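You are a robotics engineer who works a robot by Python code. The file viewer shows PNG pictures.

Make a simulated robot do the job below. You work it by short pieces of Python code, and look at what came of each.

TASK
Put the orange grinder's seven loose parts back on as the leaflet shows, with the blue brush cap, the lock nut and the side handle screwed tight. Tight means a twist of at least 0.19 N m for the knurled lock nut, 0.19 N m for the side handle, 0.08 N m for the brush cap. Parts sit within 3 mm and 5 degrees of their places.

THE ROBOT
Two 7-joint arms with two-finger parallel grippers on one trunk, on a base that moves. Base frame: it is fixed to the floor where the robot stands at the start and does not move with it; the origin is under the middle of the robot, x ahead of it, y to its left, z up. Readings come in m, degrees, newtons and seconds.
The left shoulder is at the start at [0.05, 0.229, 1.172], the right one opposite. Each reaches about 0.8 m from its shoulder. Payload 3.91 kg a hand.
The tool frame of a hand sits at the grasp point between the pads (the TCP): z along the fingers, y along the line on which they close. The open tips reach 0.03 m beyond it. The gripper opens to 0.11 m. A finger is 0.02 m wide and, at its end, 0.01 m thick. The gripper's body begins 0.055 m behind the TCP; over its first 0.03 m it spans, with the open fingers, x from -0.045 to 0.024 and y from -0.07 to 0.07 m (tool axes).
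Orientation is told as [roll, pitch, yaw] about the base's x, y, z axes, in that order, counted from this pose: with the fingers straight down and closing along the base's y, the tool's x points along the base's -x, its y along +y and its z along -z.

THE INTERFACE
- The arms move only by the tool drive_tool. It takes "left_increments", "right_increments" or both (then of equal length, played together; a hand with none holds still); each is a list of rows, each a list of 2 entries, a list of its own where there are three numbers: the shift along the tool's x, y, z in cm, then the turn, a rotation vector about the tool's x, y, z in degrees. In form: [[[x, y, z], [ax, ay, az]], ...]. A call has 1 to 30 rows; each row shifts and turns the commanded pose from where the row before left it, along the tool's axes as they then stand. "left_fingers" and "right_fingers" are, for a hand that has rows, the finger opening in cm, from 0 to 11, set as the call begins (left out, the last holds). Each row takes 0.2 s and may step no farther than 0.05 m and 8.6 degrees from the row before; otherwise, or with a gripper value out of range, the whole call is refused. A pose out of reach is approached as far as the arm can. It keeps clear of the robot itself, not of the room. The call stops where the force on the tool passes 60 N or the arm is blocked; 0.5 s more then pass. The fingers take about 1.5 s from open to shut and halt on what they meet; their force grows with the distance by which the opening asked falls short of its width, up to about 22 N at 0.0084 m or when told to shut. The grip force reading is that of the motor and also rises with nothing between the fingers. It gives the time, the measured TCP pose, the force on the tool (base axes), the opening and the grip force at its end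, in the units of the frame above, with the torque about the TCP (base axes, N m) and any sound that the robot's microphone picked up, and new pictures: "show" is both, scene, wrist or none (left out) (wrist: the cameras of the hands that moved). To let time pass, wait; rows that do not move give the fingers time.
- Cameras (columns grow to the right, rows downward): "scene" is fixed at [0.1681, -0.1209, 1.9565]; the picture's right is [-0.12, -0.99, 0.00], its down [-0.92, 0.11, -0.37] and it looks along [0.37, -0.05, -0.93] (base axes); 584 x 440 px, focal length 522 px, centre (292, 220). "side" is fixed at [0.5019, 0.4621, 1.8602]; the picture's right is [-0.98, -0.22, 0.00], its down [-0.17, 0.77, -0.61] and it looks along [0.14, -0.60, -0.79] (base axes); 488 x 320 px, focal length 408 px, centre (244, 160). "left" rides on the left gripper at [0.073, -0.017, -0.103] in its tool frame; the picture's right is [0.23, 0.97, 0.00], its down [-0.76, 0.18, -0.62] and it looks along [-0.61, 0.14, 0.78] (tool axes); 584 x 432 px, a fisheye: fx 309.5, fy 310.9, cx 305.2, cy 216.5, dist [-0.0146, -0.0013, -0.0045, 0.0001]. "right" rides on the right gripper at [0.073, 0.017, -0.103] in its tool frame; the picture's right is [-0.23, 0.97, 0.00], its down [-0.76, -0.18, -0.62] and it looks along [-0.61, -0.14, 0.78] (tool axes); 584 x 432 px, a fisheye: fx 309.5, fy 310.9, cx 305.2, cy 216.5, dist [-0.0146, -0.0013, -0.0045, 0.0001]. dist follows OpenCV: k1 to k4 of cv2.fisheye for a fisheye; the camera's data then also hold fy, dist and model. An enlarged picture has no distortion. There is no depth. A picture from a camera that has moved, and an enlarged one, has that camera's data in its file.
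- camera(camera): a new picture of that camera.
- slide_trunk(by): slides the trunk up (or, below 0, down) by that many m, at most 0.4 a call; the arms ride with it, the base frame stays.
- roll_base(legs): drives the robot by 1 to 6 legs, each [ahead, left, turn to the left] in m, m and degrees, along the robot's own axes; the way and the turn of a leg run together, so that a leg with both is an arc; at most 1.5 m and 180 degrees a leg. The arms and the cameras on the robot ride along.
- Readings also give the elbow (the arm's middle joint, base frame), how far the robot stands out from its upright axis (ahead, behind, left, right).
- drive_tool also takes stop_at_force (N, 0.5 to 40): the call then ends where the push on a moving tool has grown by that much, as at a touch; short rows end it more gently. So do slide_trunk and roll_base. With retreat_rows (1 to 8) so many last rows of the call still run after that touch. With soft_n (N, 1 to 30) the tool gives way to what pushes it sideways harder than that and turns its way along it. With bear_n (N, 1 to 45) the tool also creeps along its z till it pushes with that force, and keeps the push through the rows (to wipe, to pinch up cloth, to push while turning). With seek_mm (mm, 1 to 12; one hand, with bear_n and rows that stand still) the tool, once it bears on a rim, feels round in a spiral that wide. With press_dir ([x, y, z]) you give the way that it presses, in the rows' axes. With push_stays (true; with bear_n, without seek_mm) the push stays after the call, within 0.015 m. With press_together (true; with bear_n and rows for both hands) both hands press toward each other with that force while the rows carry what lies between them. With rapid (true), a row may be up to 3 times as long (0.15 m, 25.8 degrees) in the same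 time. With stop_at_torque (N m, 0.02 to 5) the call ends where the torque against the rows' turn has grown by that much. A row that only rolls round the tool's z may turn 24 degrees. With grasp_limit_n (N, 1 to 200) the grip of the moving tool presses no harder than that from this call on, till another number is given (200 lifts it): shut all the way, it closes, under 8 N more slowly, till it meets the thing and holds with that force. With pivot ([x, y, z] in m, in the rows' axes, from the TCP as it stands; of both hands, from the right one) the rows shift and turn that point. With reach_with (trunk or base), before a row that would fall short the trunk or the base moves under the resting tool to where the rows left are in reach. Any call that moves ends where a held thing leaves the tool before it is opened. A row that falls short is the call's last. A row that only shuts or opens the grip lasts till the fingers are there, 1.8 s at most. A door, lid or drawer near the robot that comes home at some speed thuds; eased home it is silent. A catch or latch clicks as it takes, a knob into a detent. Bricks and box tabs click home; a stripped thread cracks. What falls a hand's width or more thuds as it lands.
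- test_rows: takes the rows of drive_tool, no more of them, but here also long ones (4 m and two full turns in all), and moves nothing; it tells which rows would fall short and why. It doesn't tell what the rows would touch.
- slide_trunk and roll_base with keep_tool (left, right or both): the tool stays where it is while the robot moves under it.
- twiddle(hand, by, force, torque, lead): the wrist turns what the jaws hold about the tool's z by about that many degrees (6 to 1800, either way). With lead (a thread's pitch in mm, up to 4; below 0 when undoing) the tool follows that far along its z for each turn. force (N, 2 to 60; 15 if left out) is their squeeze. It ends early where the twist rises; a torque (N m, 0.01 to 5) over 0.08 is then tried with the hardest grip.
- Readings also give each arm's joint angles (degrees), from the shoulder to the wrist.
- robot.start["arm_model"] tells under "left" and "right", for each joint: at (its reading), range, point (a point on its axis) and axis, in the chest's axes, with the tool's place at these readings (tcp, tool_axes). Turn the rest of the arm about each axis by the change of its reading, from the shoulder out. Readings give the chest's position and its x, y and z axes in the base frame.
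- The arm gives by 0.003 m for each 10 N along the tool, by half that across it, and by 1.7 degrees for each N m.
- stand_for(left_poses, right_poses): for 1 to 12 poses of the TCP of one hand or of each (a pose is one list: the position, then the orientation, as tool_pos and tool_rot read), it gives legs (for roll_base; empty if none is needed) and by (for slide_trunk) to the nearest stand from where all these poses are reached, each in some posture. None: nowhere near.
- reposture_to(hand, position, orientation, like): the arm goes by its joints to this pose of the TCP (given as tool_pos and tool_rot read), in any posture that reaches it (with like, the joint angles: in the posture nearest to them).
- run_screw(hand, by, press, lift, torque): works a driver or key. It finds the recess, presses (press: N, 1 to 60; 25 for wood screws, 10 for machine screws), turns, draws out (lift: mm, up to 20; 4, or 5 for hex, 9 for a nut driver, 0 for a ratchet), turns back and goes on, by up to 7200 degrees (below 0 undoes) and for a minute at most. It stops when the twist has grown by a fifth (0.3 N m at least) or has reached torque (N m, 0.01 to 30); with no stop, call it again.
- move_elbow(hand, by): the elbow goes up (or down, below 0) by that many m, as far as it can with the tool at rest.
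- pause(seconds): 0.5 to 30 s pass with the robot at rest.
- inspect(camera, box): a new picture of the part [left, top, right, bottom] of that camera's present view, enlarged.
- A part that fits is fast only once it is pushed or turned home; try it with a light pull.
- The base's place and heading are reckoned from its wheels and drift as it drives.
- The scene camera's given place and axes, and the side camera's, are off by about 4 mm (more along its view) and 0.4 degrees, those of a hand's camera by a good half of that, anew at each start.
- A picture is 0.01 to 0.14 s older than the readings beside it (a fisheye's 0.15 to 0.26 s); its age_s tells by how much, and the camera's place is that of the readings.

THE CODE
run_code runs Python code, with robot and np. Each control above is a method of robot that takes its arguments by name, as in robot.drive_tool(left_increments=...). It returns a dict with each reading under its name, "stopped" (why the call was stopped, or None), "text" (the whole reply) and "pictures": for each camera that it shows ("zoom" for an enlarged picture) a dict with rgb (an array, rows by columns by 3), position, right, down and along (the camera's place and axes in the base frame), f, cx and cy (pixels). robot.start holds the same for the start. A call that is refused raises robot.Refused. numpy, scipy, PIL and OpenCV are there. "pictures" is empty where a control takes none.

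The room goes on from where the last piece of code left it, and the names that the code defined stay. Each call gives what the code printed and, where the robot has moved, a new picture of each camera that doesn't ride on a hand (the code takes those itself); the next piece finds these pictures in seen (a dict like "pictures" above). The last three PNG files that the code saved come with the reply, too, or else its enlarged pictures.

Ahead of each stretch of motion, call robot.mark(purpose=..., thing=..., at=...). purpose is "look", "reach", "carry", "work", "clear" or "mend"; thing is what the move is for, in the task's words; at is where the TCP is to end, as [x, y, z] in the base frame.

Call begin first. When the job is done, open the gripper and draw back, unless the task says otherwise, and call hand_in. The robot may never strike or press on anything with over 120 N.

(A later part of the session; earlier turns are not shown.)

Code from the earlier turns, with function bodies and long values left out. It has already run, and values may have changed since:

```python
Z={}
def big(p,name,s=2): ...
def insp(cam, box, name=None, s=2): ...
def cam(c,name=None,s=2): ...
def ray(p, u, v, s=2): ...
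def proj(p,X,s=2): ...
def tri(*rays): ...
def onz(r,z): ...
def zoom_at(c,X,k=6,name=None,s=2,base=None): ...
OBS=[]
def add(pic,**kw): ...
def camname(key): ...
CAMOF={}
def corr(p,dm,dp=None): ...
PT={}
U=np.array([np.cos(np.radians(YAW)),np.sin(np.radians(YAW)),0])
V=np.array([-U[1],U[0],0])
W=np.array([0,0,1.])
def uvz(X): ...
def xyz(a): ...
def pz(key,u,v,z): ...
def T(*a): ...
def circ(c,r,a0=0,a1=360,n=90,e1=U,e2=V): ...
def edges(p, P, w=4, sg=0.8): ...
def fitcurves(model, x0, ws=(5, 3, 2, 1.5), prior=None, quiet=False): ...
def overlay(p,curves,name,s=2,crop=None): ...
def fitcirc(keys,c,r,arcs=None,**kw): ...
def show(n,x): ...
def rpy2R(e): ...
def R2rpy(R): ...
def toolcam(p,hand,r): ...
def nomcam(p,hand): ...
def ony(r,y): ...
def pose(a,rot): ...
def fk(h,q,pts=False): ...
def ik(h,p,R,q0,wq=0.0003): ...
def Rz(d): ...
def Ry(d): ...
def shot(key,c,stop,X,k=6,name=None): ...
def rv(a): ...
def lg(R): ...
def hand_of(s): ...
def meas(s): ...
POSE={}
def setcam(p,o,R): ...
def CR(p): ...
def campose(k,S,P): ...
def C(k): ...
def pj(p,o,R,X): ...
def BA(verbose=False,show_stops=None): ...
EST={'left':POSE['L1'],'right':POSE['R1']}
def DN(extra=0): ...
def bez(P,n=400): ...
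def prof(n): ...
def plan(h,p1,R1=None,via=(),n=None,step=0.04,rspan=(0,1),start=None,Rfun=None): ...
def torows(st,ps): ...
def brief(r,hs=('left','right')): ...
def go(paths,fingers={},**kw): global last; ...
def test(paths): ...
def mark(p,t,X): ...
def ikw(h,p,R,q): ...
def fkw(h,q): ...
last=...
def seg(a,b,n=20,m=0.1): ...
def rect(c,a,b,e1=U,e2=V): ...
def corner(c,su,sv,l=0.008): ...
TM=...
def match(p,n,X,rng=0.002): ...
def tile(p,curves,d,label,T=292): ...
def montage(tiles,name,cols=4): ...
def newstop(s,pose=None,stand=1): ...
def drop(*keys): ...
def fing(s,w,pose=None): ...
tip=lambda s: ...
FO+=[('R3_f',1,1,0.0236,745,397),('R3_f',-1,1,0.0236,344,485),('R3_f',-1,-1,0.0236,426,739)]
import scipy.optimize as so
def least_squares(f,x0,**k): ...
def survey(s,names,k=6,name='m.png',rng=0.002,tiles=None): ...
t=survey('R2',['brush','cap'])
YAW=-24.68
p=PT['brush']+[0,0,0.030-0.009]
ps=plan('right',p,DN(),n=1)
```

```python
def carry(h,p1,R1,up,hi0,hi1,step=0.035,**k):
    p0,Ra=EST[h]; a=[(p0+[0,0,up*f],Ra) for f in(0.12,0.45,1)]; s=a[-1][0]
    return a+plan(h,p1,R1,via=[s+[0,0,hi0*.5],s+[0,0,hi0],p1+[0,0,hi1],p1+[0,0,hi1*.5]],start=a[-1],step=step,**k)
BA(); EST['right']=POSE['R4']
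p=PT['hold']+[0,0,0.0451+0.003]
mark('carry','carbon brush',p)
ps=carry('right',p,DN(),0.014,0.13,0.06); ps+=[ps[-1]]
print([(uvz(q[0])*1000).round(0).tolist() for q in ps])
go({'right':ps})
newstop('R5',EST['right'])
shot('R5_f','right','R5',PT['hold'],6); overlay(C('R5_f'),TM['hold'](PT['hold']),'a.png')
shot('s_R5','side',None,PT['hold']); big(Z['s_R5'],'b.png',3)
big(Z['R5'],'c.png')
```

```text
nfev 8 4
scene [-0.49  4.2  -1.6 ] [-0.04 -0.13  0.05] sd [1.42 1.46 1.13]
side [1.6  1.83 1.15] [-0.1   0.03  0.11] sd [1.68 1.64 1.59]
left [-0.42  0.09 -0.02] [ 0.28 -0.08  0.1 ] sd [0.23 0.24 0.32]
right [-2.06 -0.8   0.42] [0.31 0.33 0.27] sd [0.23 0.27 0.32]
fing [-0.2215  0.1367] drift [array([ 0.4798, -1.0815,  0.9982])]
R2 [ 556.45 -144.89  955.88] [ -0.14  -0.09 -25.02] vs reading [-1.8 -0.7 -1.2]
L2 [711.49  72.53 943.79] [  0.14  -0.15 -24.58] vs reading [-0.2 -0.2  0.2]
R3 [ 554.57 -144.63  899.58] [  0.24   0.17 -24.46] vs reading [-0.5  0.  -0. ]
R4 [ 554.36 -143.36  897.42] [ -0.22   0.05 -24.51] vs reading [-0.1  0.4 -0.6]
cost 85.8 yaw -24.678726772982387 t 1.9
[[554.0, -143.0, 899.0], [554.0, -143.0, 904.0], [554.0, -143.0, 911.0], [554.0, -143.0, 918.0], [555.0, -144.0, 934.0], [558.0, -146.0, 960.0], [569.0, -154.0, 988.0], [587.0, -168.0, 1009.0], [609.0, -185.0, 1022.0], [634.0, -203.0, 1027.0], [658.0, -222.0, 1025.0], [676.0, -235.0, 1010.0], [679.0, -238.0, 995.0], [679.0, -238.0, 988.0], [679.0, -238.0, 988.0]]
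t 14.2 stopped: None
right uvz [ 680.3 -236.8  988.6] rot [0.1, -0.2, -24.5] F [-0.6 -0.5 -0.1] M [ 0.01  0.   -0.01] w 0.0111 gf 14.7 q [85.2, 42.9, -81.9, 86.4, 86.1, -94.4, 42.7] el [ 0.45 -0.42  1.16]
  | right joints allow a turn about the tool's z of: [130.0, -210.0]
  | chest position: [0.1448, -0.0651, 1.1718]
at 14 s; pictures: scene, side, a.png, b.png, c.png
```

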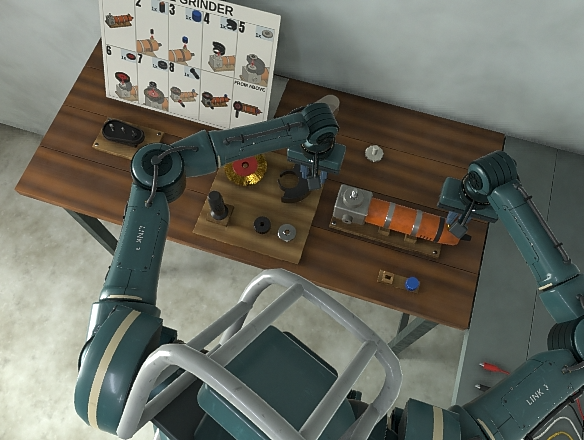

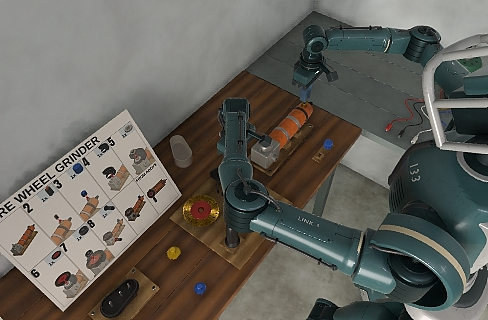

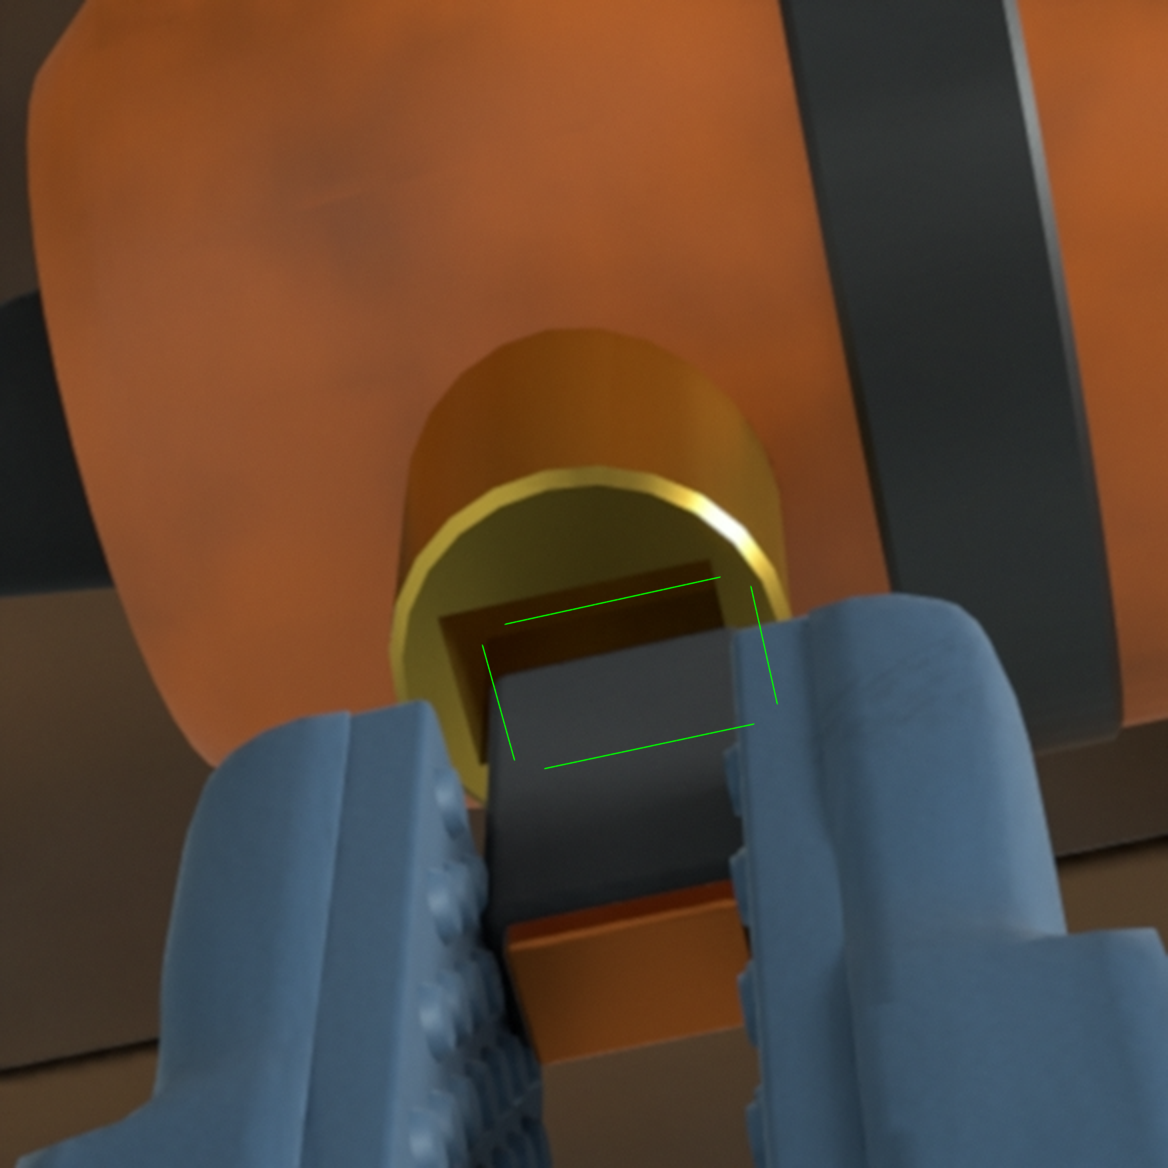

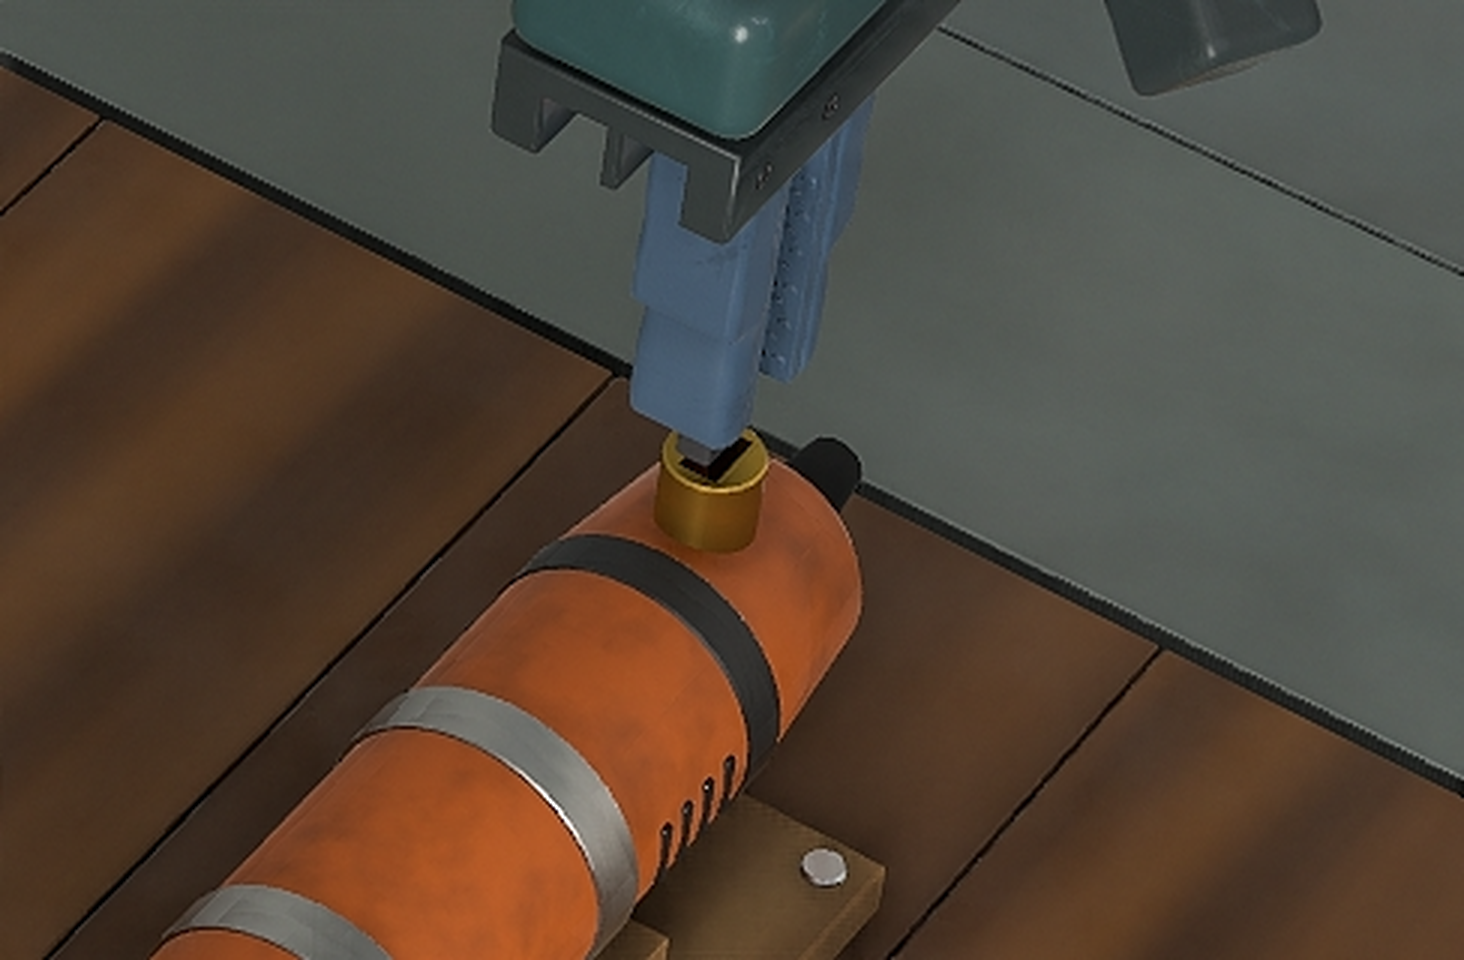

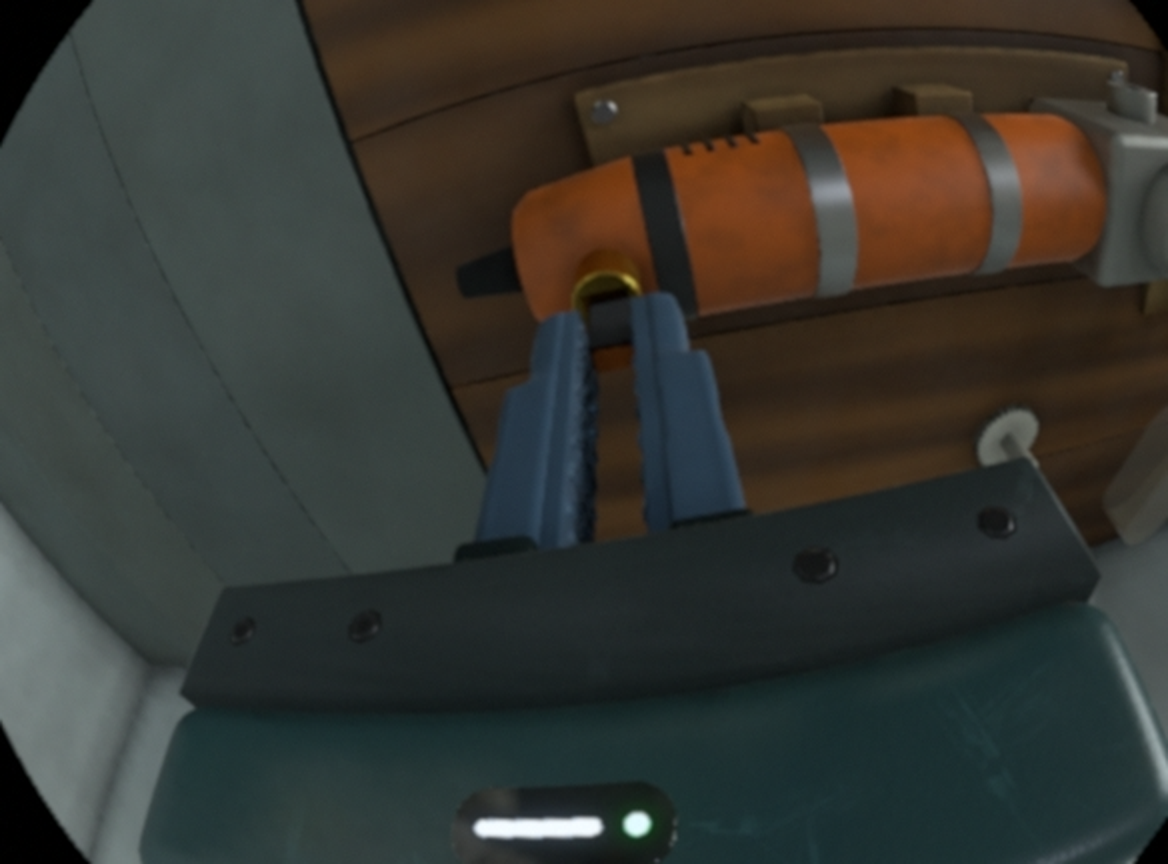

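```python
p=C('R5_f'); z=PT['hold'][2]
a,b,c_=[onz(ray(p,*q),z) for q in[(439,618),(710,560),(481,765)]]; print(uvz(a)*1000,uvz(b)*1000,uvz(c_)*1000)
cen=((a+b)/2+U*0.00385+(b+c_)/2)/2
OBS.append(('hold','R5_f',*proj(p,cen)[0]))
POSE['R5']=(POSE['R5'][0]+PT['hold']-cen,POSE['R5'][1])
survey('R5',['screw2','screw1'],name='b.png')
BA()
def intool(s,X): return (np.asarray(X)-POSE[s][0])@POSE[s][1]
def inworld(s,x): return np.asarray(x)@POSE[s][1].T+POSE[s][0]
def tz(key,u,v,z):
    s=CAMOF[key][1]; o,d=ray(C(key),u,v); return onz((intool(s,o),d@POSE[s][1]),z)
print('bottom edge',tz('R5_f',503,677,0.045)*1000,tz('R5_f',725,629,0.045)*1000)
print('copper',tz('R5_f',506,948,0.0208)*1000,tz('R5_f',730,901,0.0208)*1000,tz('R5_f',543,1065,0.0208)*1000,tz('R5_f',740,1026,0.0208)*1000)
print('slot in tool',intool('R5',PT['hold'])*1000)
def box(s,c,a,b,z0,z1):
    k=[(1,1),(1,-1),(-1,-1),(-1,1),(1,1)]
    return [inworld(s,[[c[0]+i*a,c[1]+j*b,z] for i,j in k]) for z in(z0,z1)]+[inworld(s,[[c[0]+i*a,c[1]+j*b,z] for z in(z0,z1)]) for i,j in k[:4]]
overlay(C('R5_f'),TM['hold'](PT['hold'])+box('R5',(0,0),.0035,.006,.0223,.045),'a.png')
overlay(C('s_R5'),TM['hold'](PT['hold'])+box('R5',(0,0),.0035,.006,.0223,.045),'c.png',12,[2400,1400,3300,2200])
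```

```text
[ 674.4734 -245.7217  940.3827] [ 674.5529 -232.8651  940.3827] [ 682.2965 -245.7226  940.3827]
nfev 9 2
scene [-0.64  4.27 -1.68] [-0.04 -0.11  0.05] sd [1.4  1.46 1.1 ]
side [1.63 1.95 1.1 ] [-0.09  0.02  0.12] sd [1.68 1.64 1.57]
left [-0.4   0.07 -0.02] [ 0.28 -0.08  0.1 ] sd [0.22 0.24 0.32]
right [-1.92 -0.79  0.42] [0.31 0.28 0.27] sd [0.21 0.25 0.32]
fing [-0.2212  0.1381] drift [array([ 0.2902, -1.1103,  1.2706])]
L2 [711.62  72.43 943.74] [  0.14  -0.15 -24.59] vs reading [-0.  -0.3  0.1]
R3 [ 554.63 -144.72  899.56] [  0.24   0.17 -24.46] vs reading [-0.5 -0.1 -0. ]
R4 [ 554.41 -143.42  897.42] [ -0.23   0.05 -24.52] vs reading [-0.   0.3 -0.6]
R5 [ 680.5  -236.42  987.76] [  0.04  -0.18 -24.64] vs reading [ 0.2  0.3 -0.8]
cost 90.2 yaw -24.669176795753998 t 2.4
bottom edge [ 2.7662 -5.4349 45.    ] [ 2.753   5.0057 45.    ]
copper [ 2.7338 -4.8883 20.8   ] [ 2.7666  4.4097 20.8   ] [-3.0772 -4.7741 20.8   ] [-3.1111  3.5877 20.8   ]
slot in tool [ 1.2363 -1.5012 47.4537]
at 14 s; pictures: b.png, a.png, c.png
```

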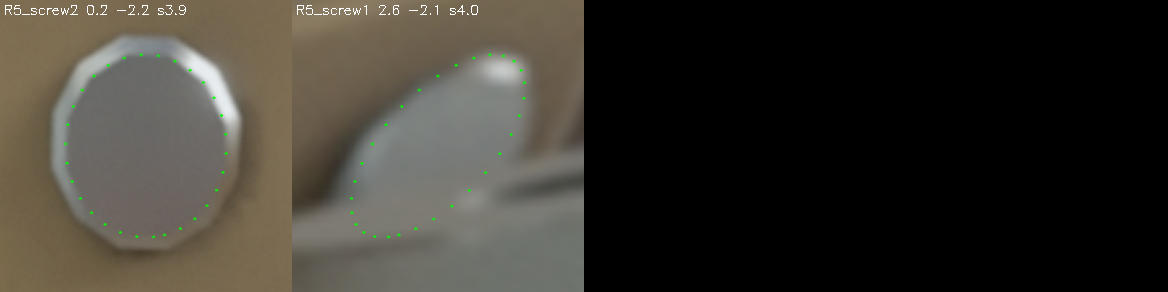

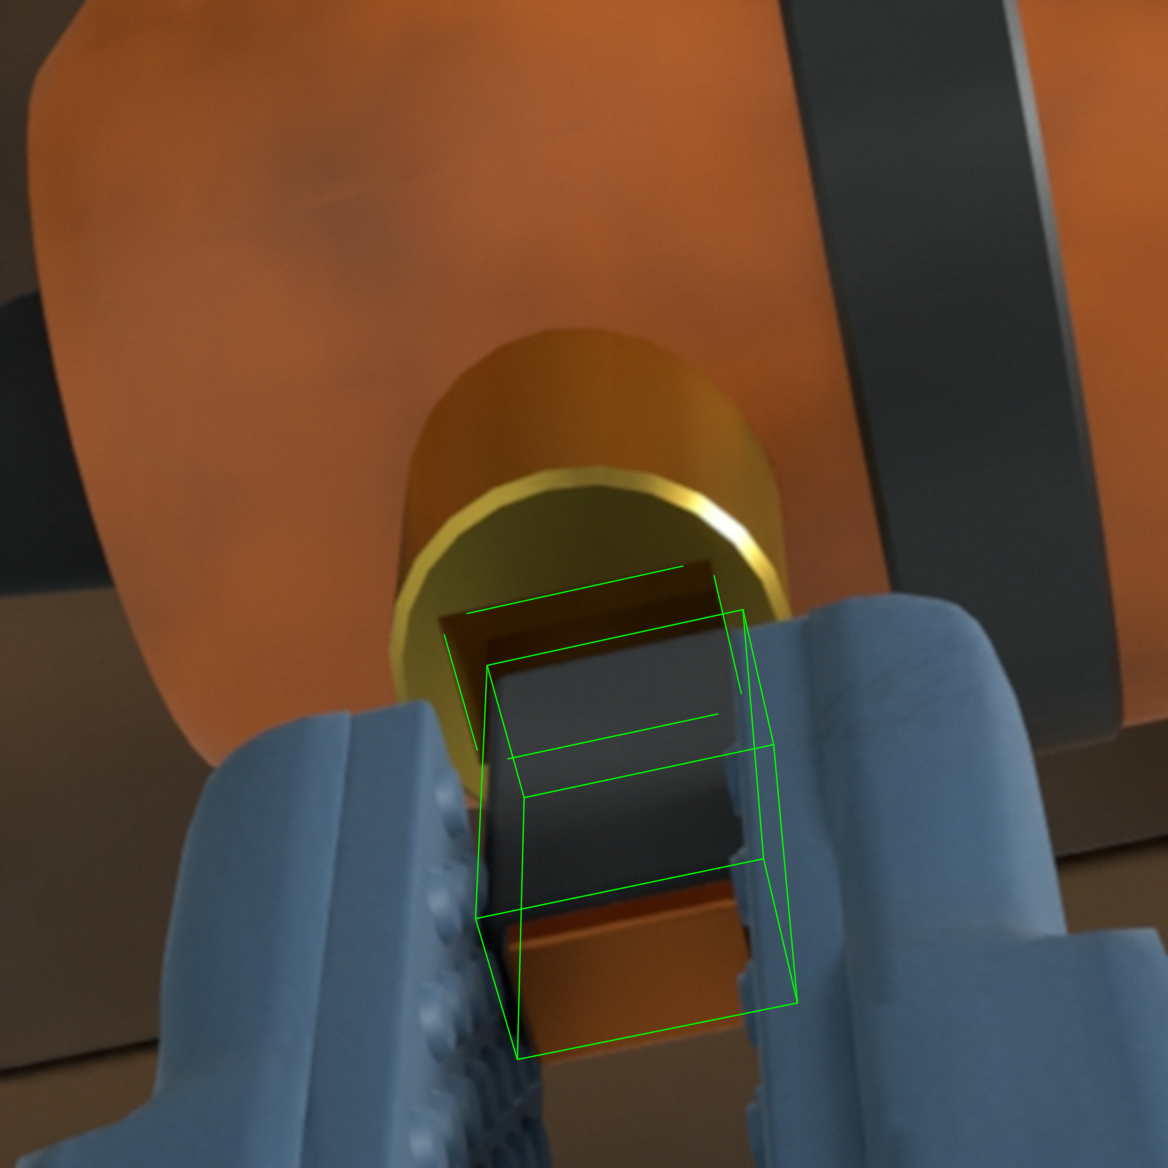

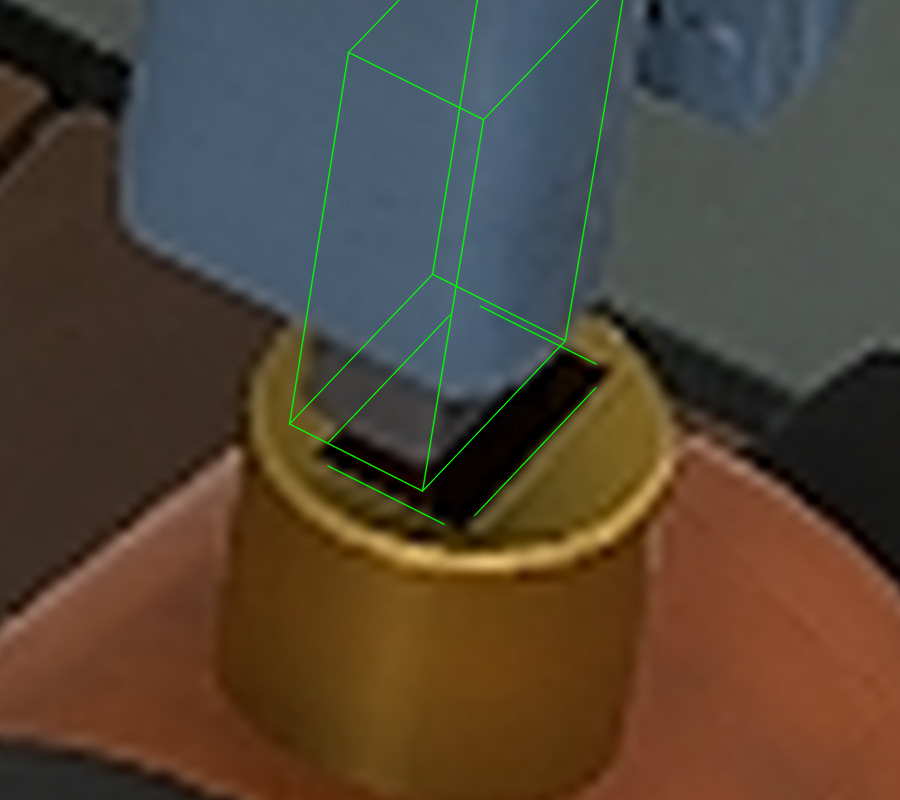

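```python
EST['right']=POSE['R5']
p=PT['hold']+[0,0,0.0450]
mark('carry','carbon brush',PT['hold']+[0,0,0.031])
go({'right':plan('right',p,DN(),n=2)})
newstop('R6',EST['right'])
shot('R6_f','right','R6',PT['hold'],6); overlay(C('R6_f'),TM['hold'](PT['hold']),'a.png')
shot('s_R6','side',None,PT['hold']); overlay(C('s_R6'),TM['hold'](PT['hold'])+box('R6',(0,0),.0035,.006,.0223,.0438),'c.png',12,[2400,1400,3300,2200])
```

```text
t 14.8 stopped: None
right uvz [ 680.  -238.   985.3] rot [0.1, -0.2, -24.5] F [-0.1 -0.2  0. ] M [ 0.02  0.01 -0.01] w 0.0111 gf 13.9 q [84.9, 43.2, -81.9, 86.8, 86.0, -94.2, 42.8] el [ 0.45 -0.43  1.16]
  | right joints allow a turn about the tool's z of: [130.0, -210.0]
  | chest position: [0.1448, -0.065, 1.1717]
at 15 s; pictures: scene, side, a.png, c.png
```

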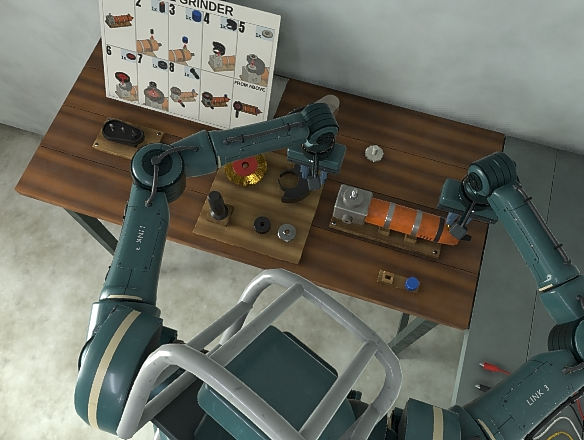

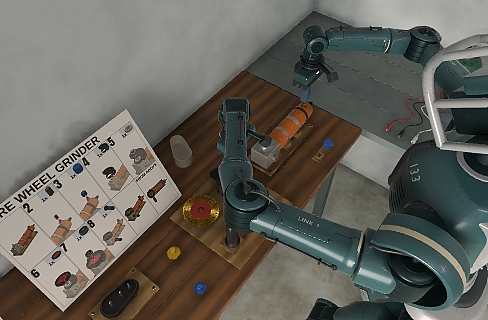

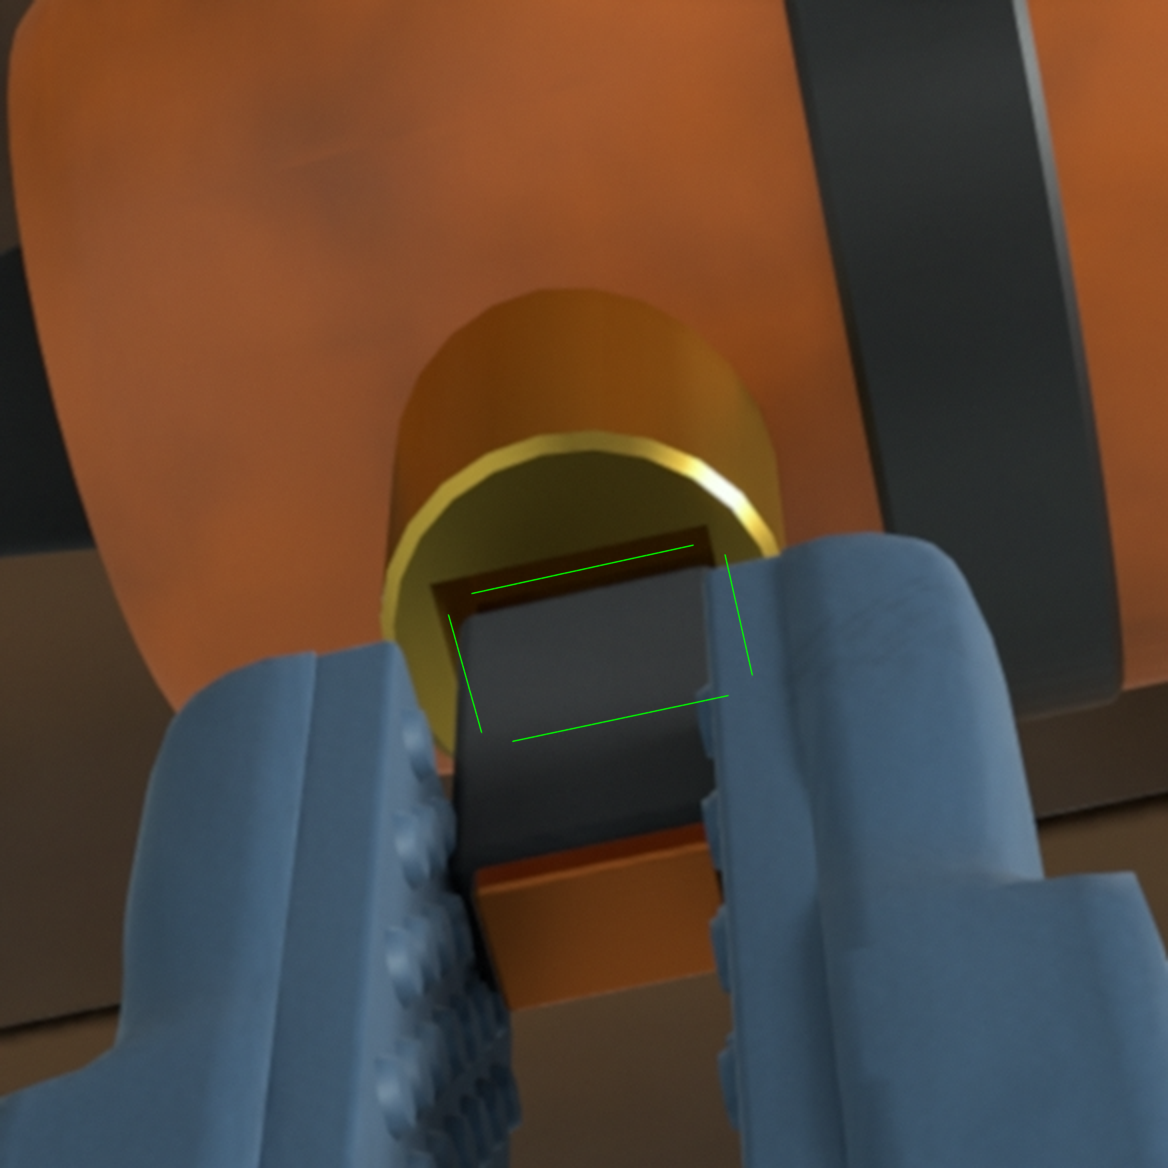

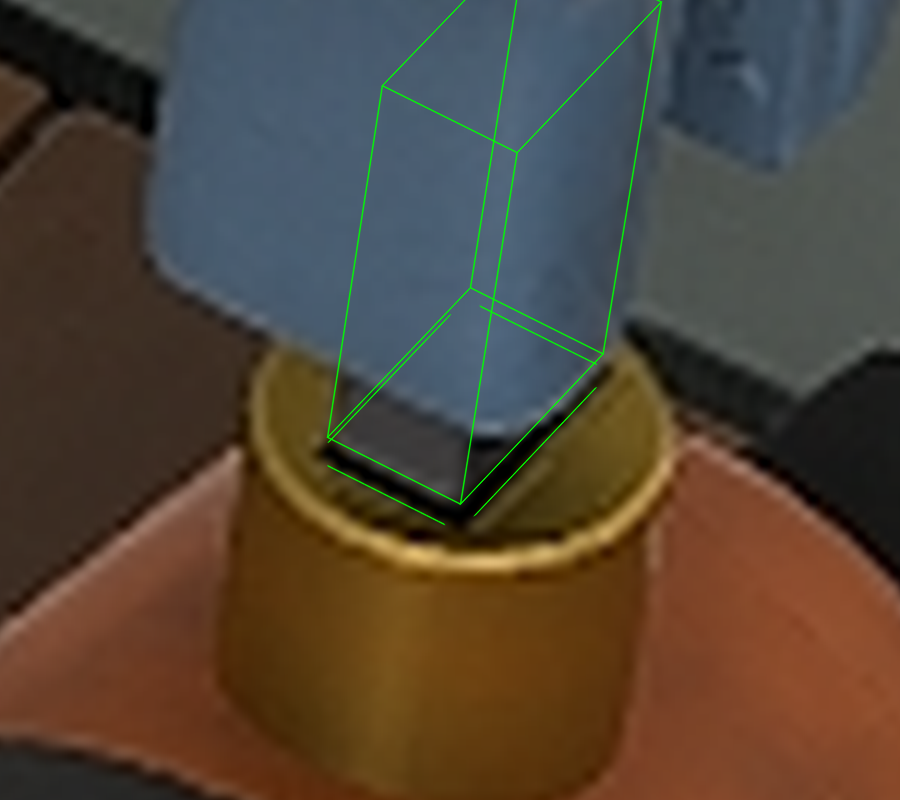

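```python
p=C('R6_f'); z=PT['hold'][2]
a,b=[onz(ray(p,*q),z) for q in[(429,585),(706,525)]]
cen=(a+b)/2+U*0.00388
OBS.append(('hold','R6_f',*proj(p,cen)[0]))
survey('R6',['screw2','screw1'],name='b.png')
BA()
print('slot in tool',intool('R6',PT['hold'])*1000)
overlay(C('s_R6'),TM['hold'](PT['hold'])+box('R6',(0,0),.0035,.006,.0223,.0438),'c.png',12,[2400,1400,3300,2200])
```

```text
nfev 10 4
scene [-0.58  4.17 -1.61] [-0.05 -0.12  0.06] sd [1.39 1.45 1.08]
side [1.54 1.89 1.21] [-0.1   0.03  0.12] sd [1.68 1.64 1.55]
left [-0.42  0.1  -0.  ] [ 0.29 -0.08  0.1 ] sd [0.22 0.24 0.32]
right [-1.88 -0.69  0.41] [0.35 0.27 0.29] sd [0.2  0.24 0.32]
fing [-0.2228  0.1403] drift [array([ 0.2174, -1.1728,  1.4415])]
R3 [ 554.5  -144.74  899.41] [  0.24   0.17 -24.45] vs reading [-0.6 -0.1 -0.2]
R4 [ 554.29 -143.43  897.27] [ -0.24   0.05 -24.51] vs reading [-0.2  0.3 -0.7]
R5 [ 680.41 -236.51  987.53] [  0.04  -0.19 -24.63] vs reading [ 0.1  0.3 -1.1]
R6 [ 679.49 -237.47  986.11] [  0.11  -0.14 -24.64] vs reading [-0.5  0.5  0.8]
cost 95.0 yaw -24.67100904798056 t 3.0
slot in tool [ 0.297  -0.5962 46.0063]
at 15 s; pictures: b.png, c.png
```

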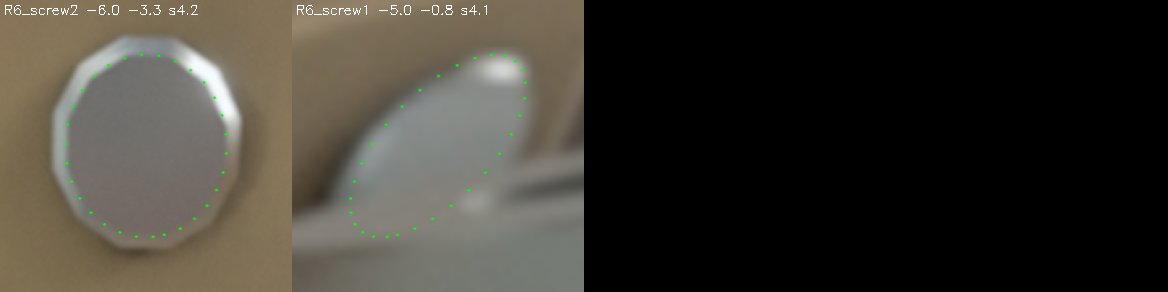

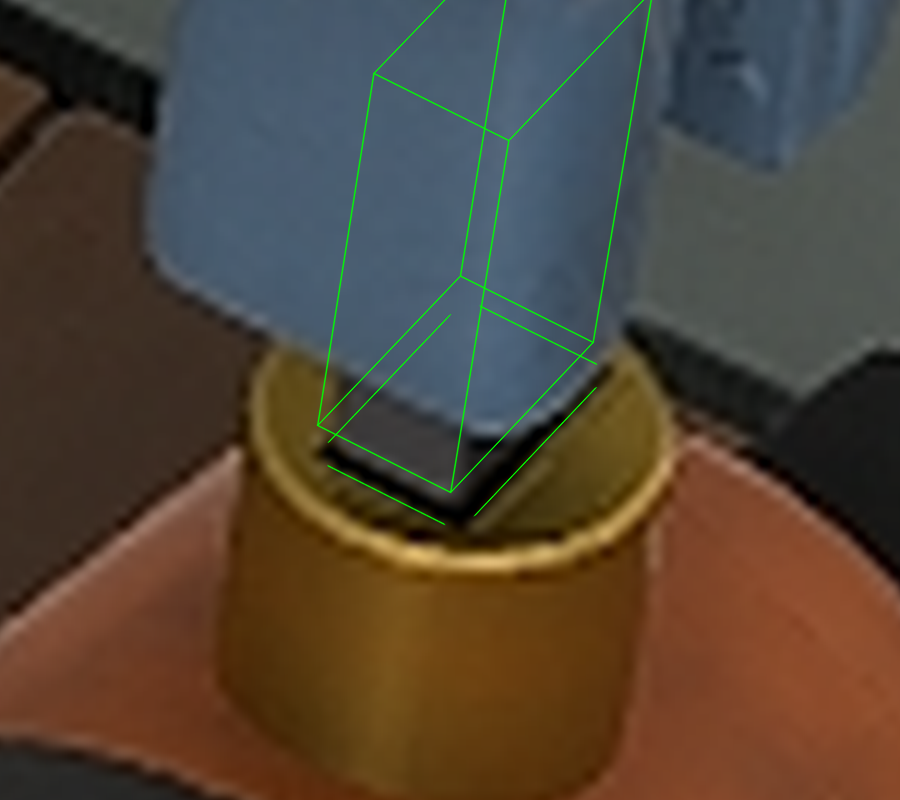

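```python
def rel(h,rows):
    p,R=EST[h]; out=[]
    for r in rows:
        p=p+R@np.array(r[:3])/1000; R=R@rv(np.radians(r[3:] if len(r)>3 else [0,0,0])); out.append((p,R))
    return out
EST['right']=POSE['R6']
go({'right':rel('right',[(0.1,-0.55,0.6),(0,0,1.2),(0,0,1.5),(0,0,2),(0,0,2.5),(0,0,2.5),(0,0,2),(0,0,1.5),(0,0,1.2)])},stop_at_force=4)
newstop('R7')
shot('R7_f','right','R7',PT['hold'],6); overlay(C('R7_f'),TM['hold'](PT['hold']),'a.png')
```

```text
t 17.1 stopped: None
right uvz [ 677.8 -238.5  971.1] rot [0.2, -0.5, -24.4] F [1.4 3.  1.9] M [ 0.08 -0.01 -0.02] w 0.0111 gf 14.2 q [83.4, 43.6, -82.1, 87.0, 85.0, -92.6, 42.5] el [ 0.44 -0.43  1.15]
  | right joints allow a turn about the tool's z of: [130.0, -210.0]
  | chest position: [0.1449, -0.0647, 1.1718]
at 17 s; pictures: scene, side, a.png
```

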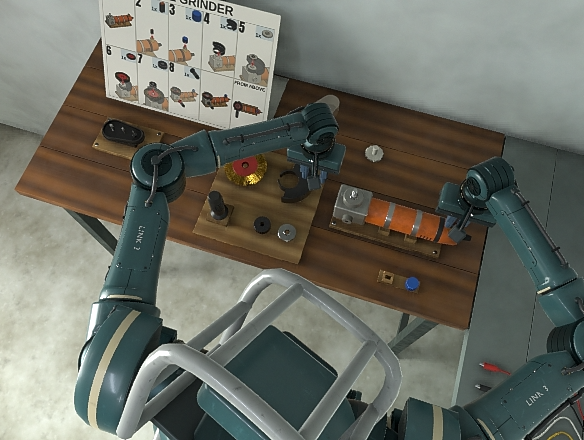

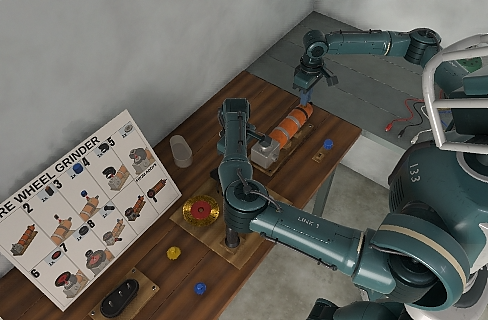

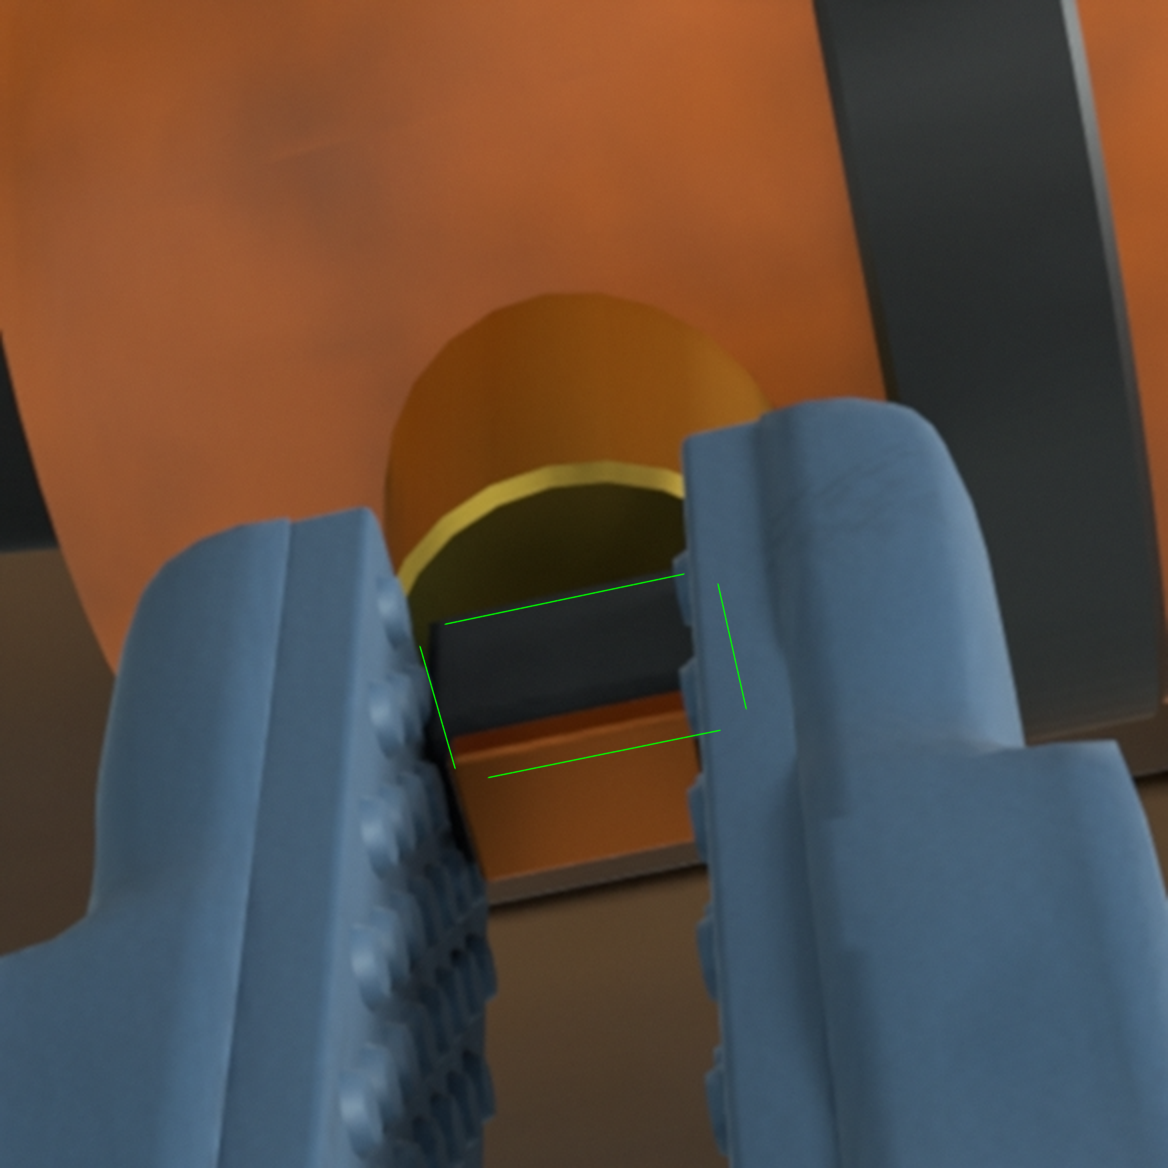

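```python
mark('work','carbon brush',PT['hold']+[0,0,0.030])
go({'right':rel('right',[(-0.3,0.6,0.6),(0,0,0.6),(0,0,0.6),(0,0,0.6)])},stop_at_force=4)
newstop('R8'); shot('R8_f','right','R8',PT['hold'],6,'a.png')
mark('clear','carbon brush',PT['hold']+[0,0,0.055])
go({'right':rel('right',[(0,0,0),(0,0,-0.5),(0,0,-1.5),(0,0,-5),(0,0,-10),(0,0,-8)])},{'right':3.8})
newstop('R9'); shot('R9_f','right','R9',PT['hold'],6,'b.png')
shot('s_R9','side',None,PT['hold']); big(Z['s_R9'],'c.png',3)
```

```text
t 18.5 stopped: stopped in row 4 (right hand): the force on the tool changed by as much as was asked; the commanded pose now lies on the row's line, as far along as the tool got
right uvz [ 678.1 -238.4  970.9] rot [0.3, -0.1, -24.5] F [-0.7  0.3  0.6] M [0.02 0.02 0.02] w 0.0111 gf 13.6 q [83.4, 43.3, -82.1, 86.6, 85.1, -92.8, 42.4] el [ 0.44 -0.43  1.15]
  | right joints allow a turn about the tool's z of: [130.0, -210.0]
  | chest position: [0.1448, -0.0649, 1.1717]
  | stopped in row 4 (right hand): the force on the tool changed by as much as was asked; the commanded pose now lies on the row's line, as far along as the tool got
t 20.6 stopped: None
right uvz [ 679.2 -240.   996.7] rot [0.2, -0.1, -24.5] F [ 0.7 -0.4  0.2] M [ 0.   -0.03  0.01] w 0.0382 gf 0.1 q [85.5, 43.2, -80.7, 86.6, 86.4, -95.8, 42.5] el [ 0.45 -0.43  1.16]
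  | right joints allow a turn about the tool's z of: [130.0, -210.0]
  | chest position: [0.1448, -0.065, 1.1717]
at 21 s; pictures: scene, side, a.png, b.png, c.png
```

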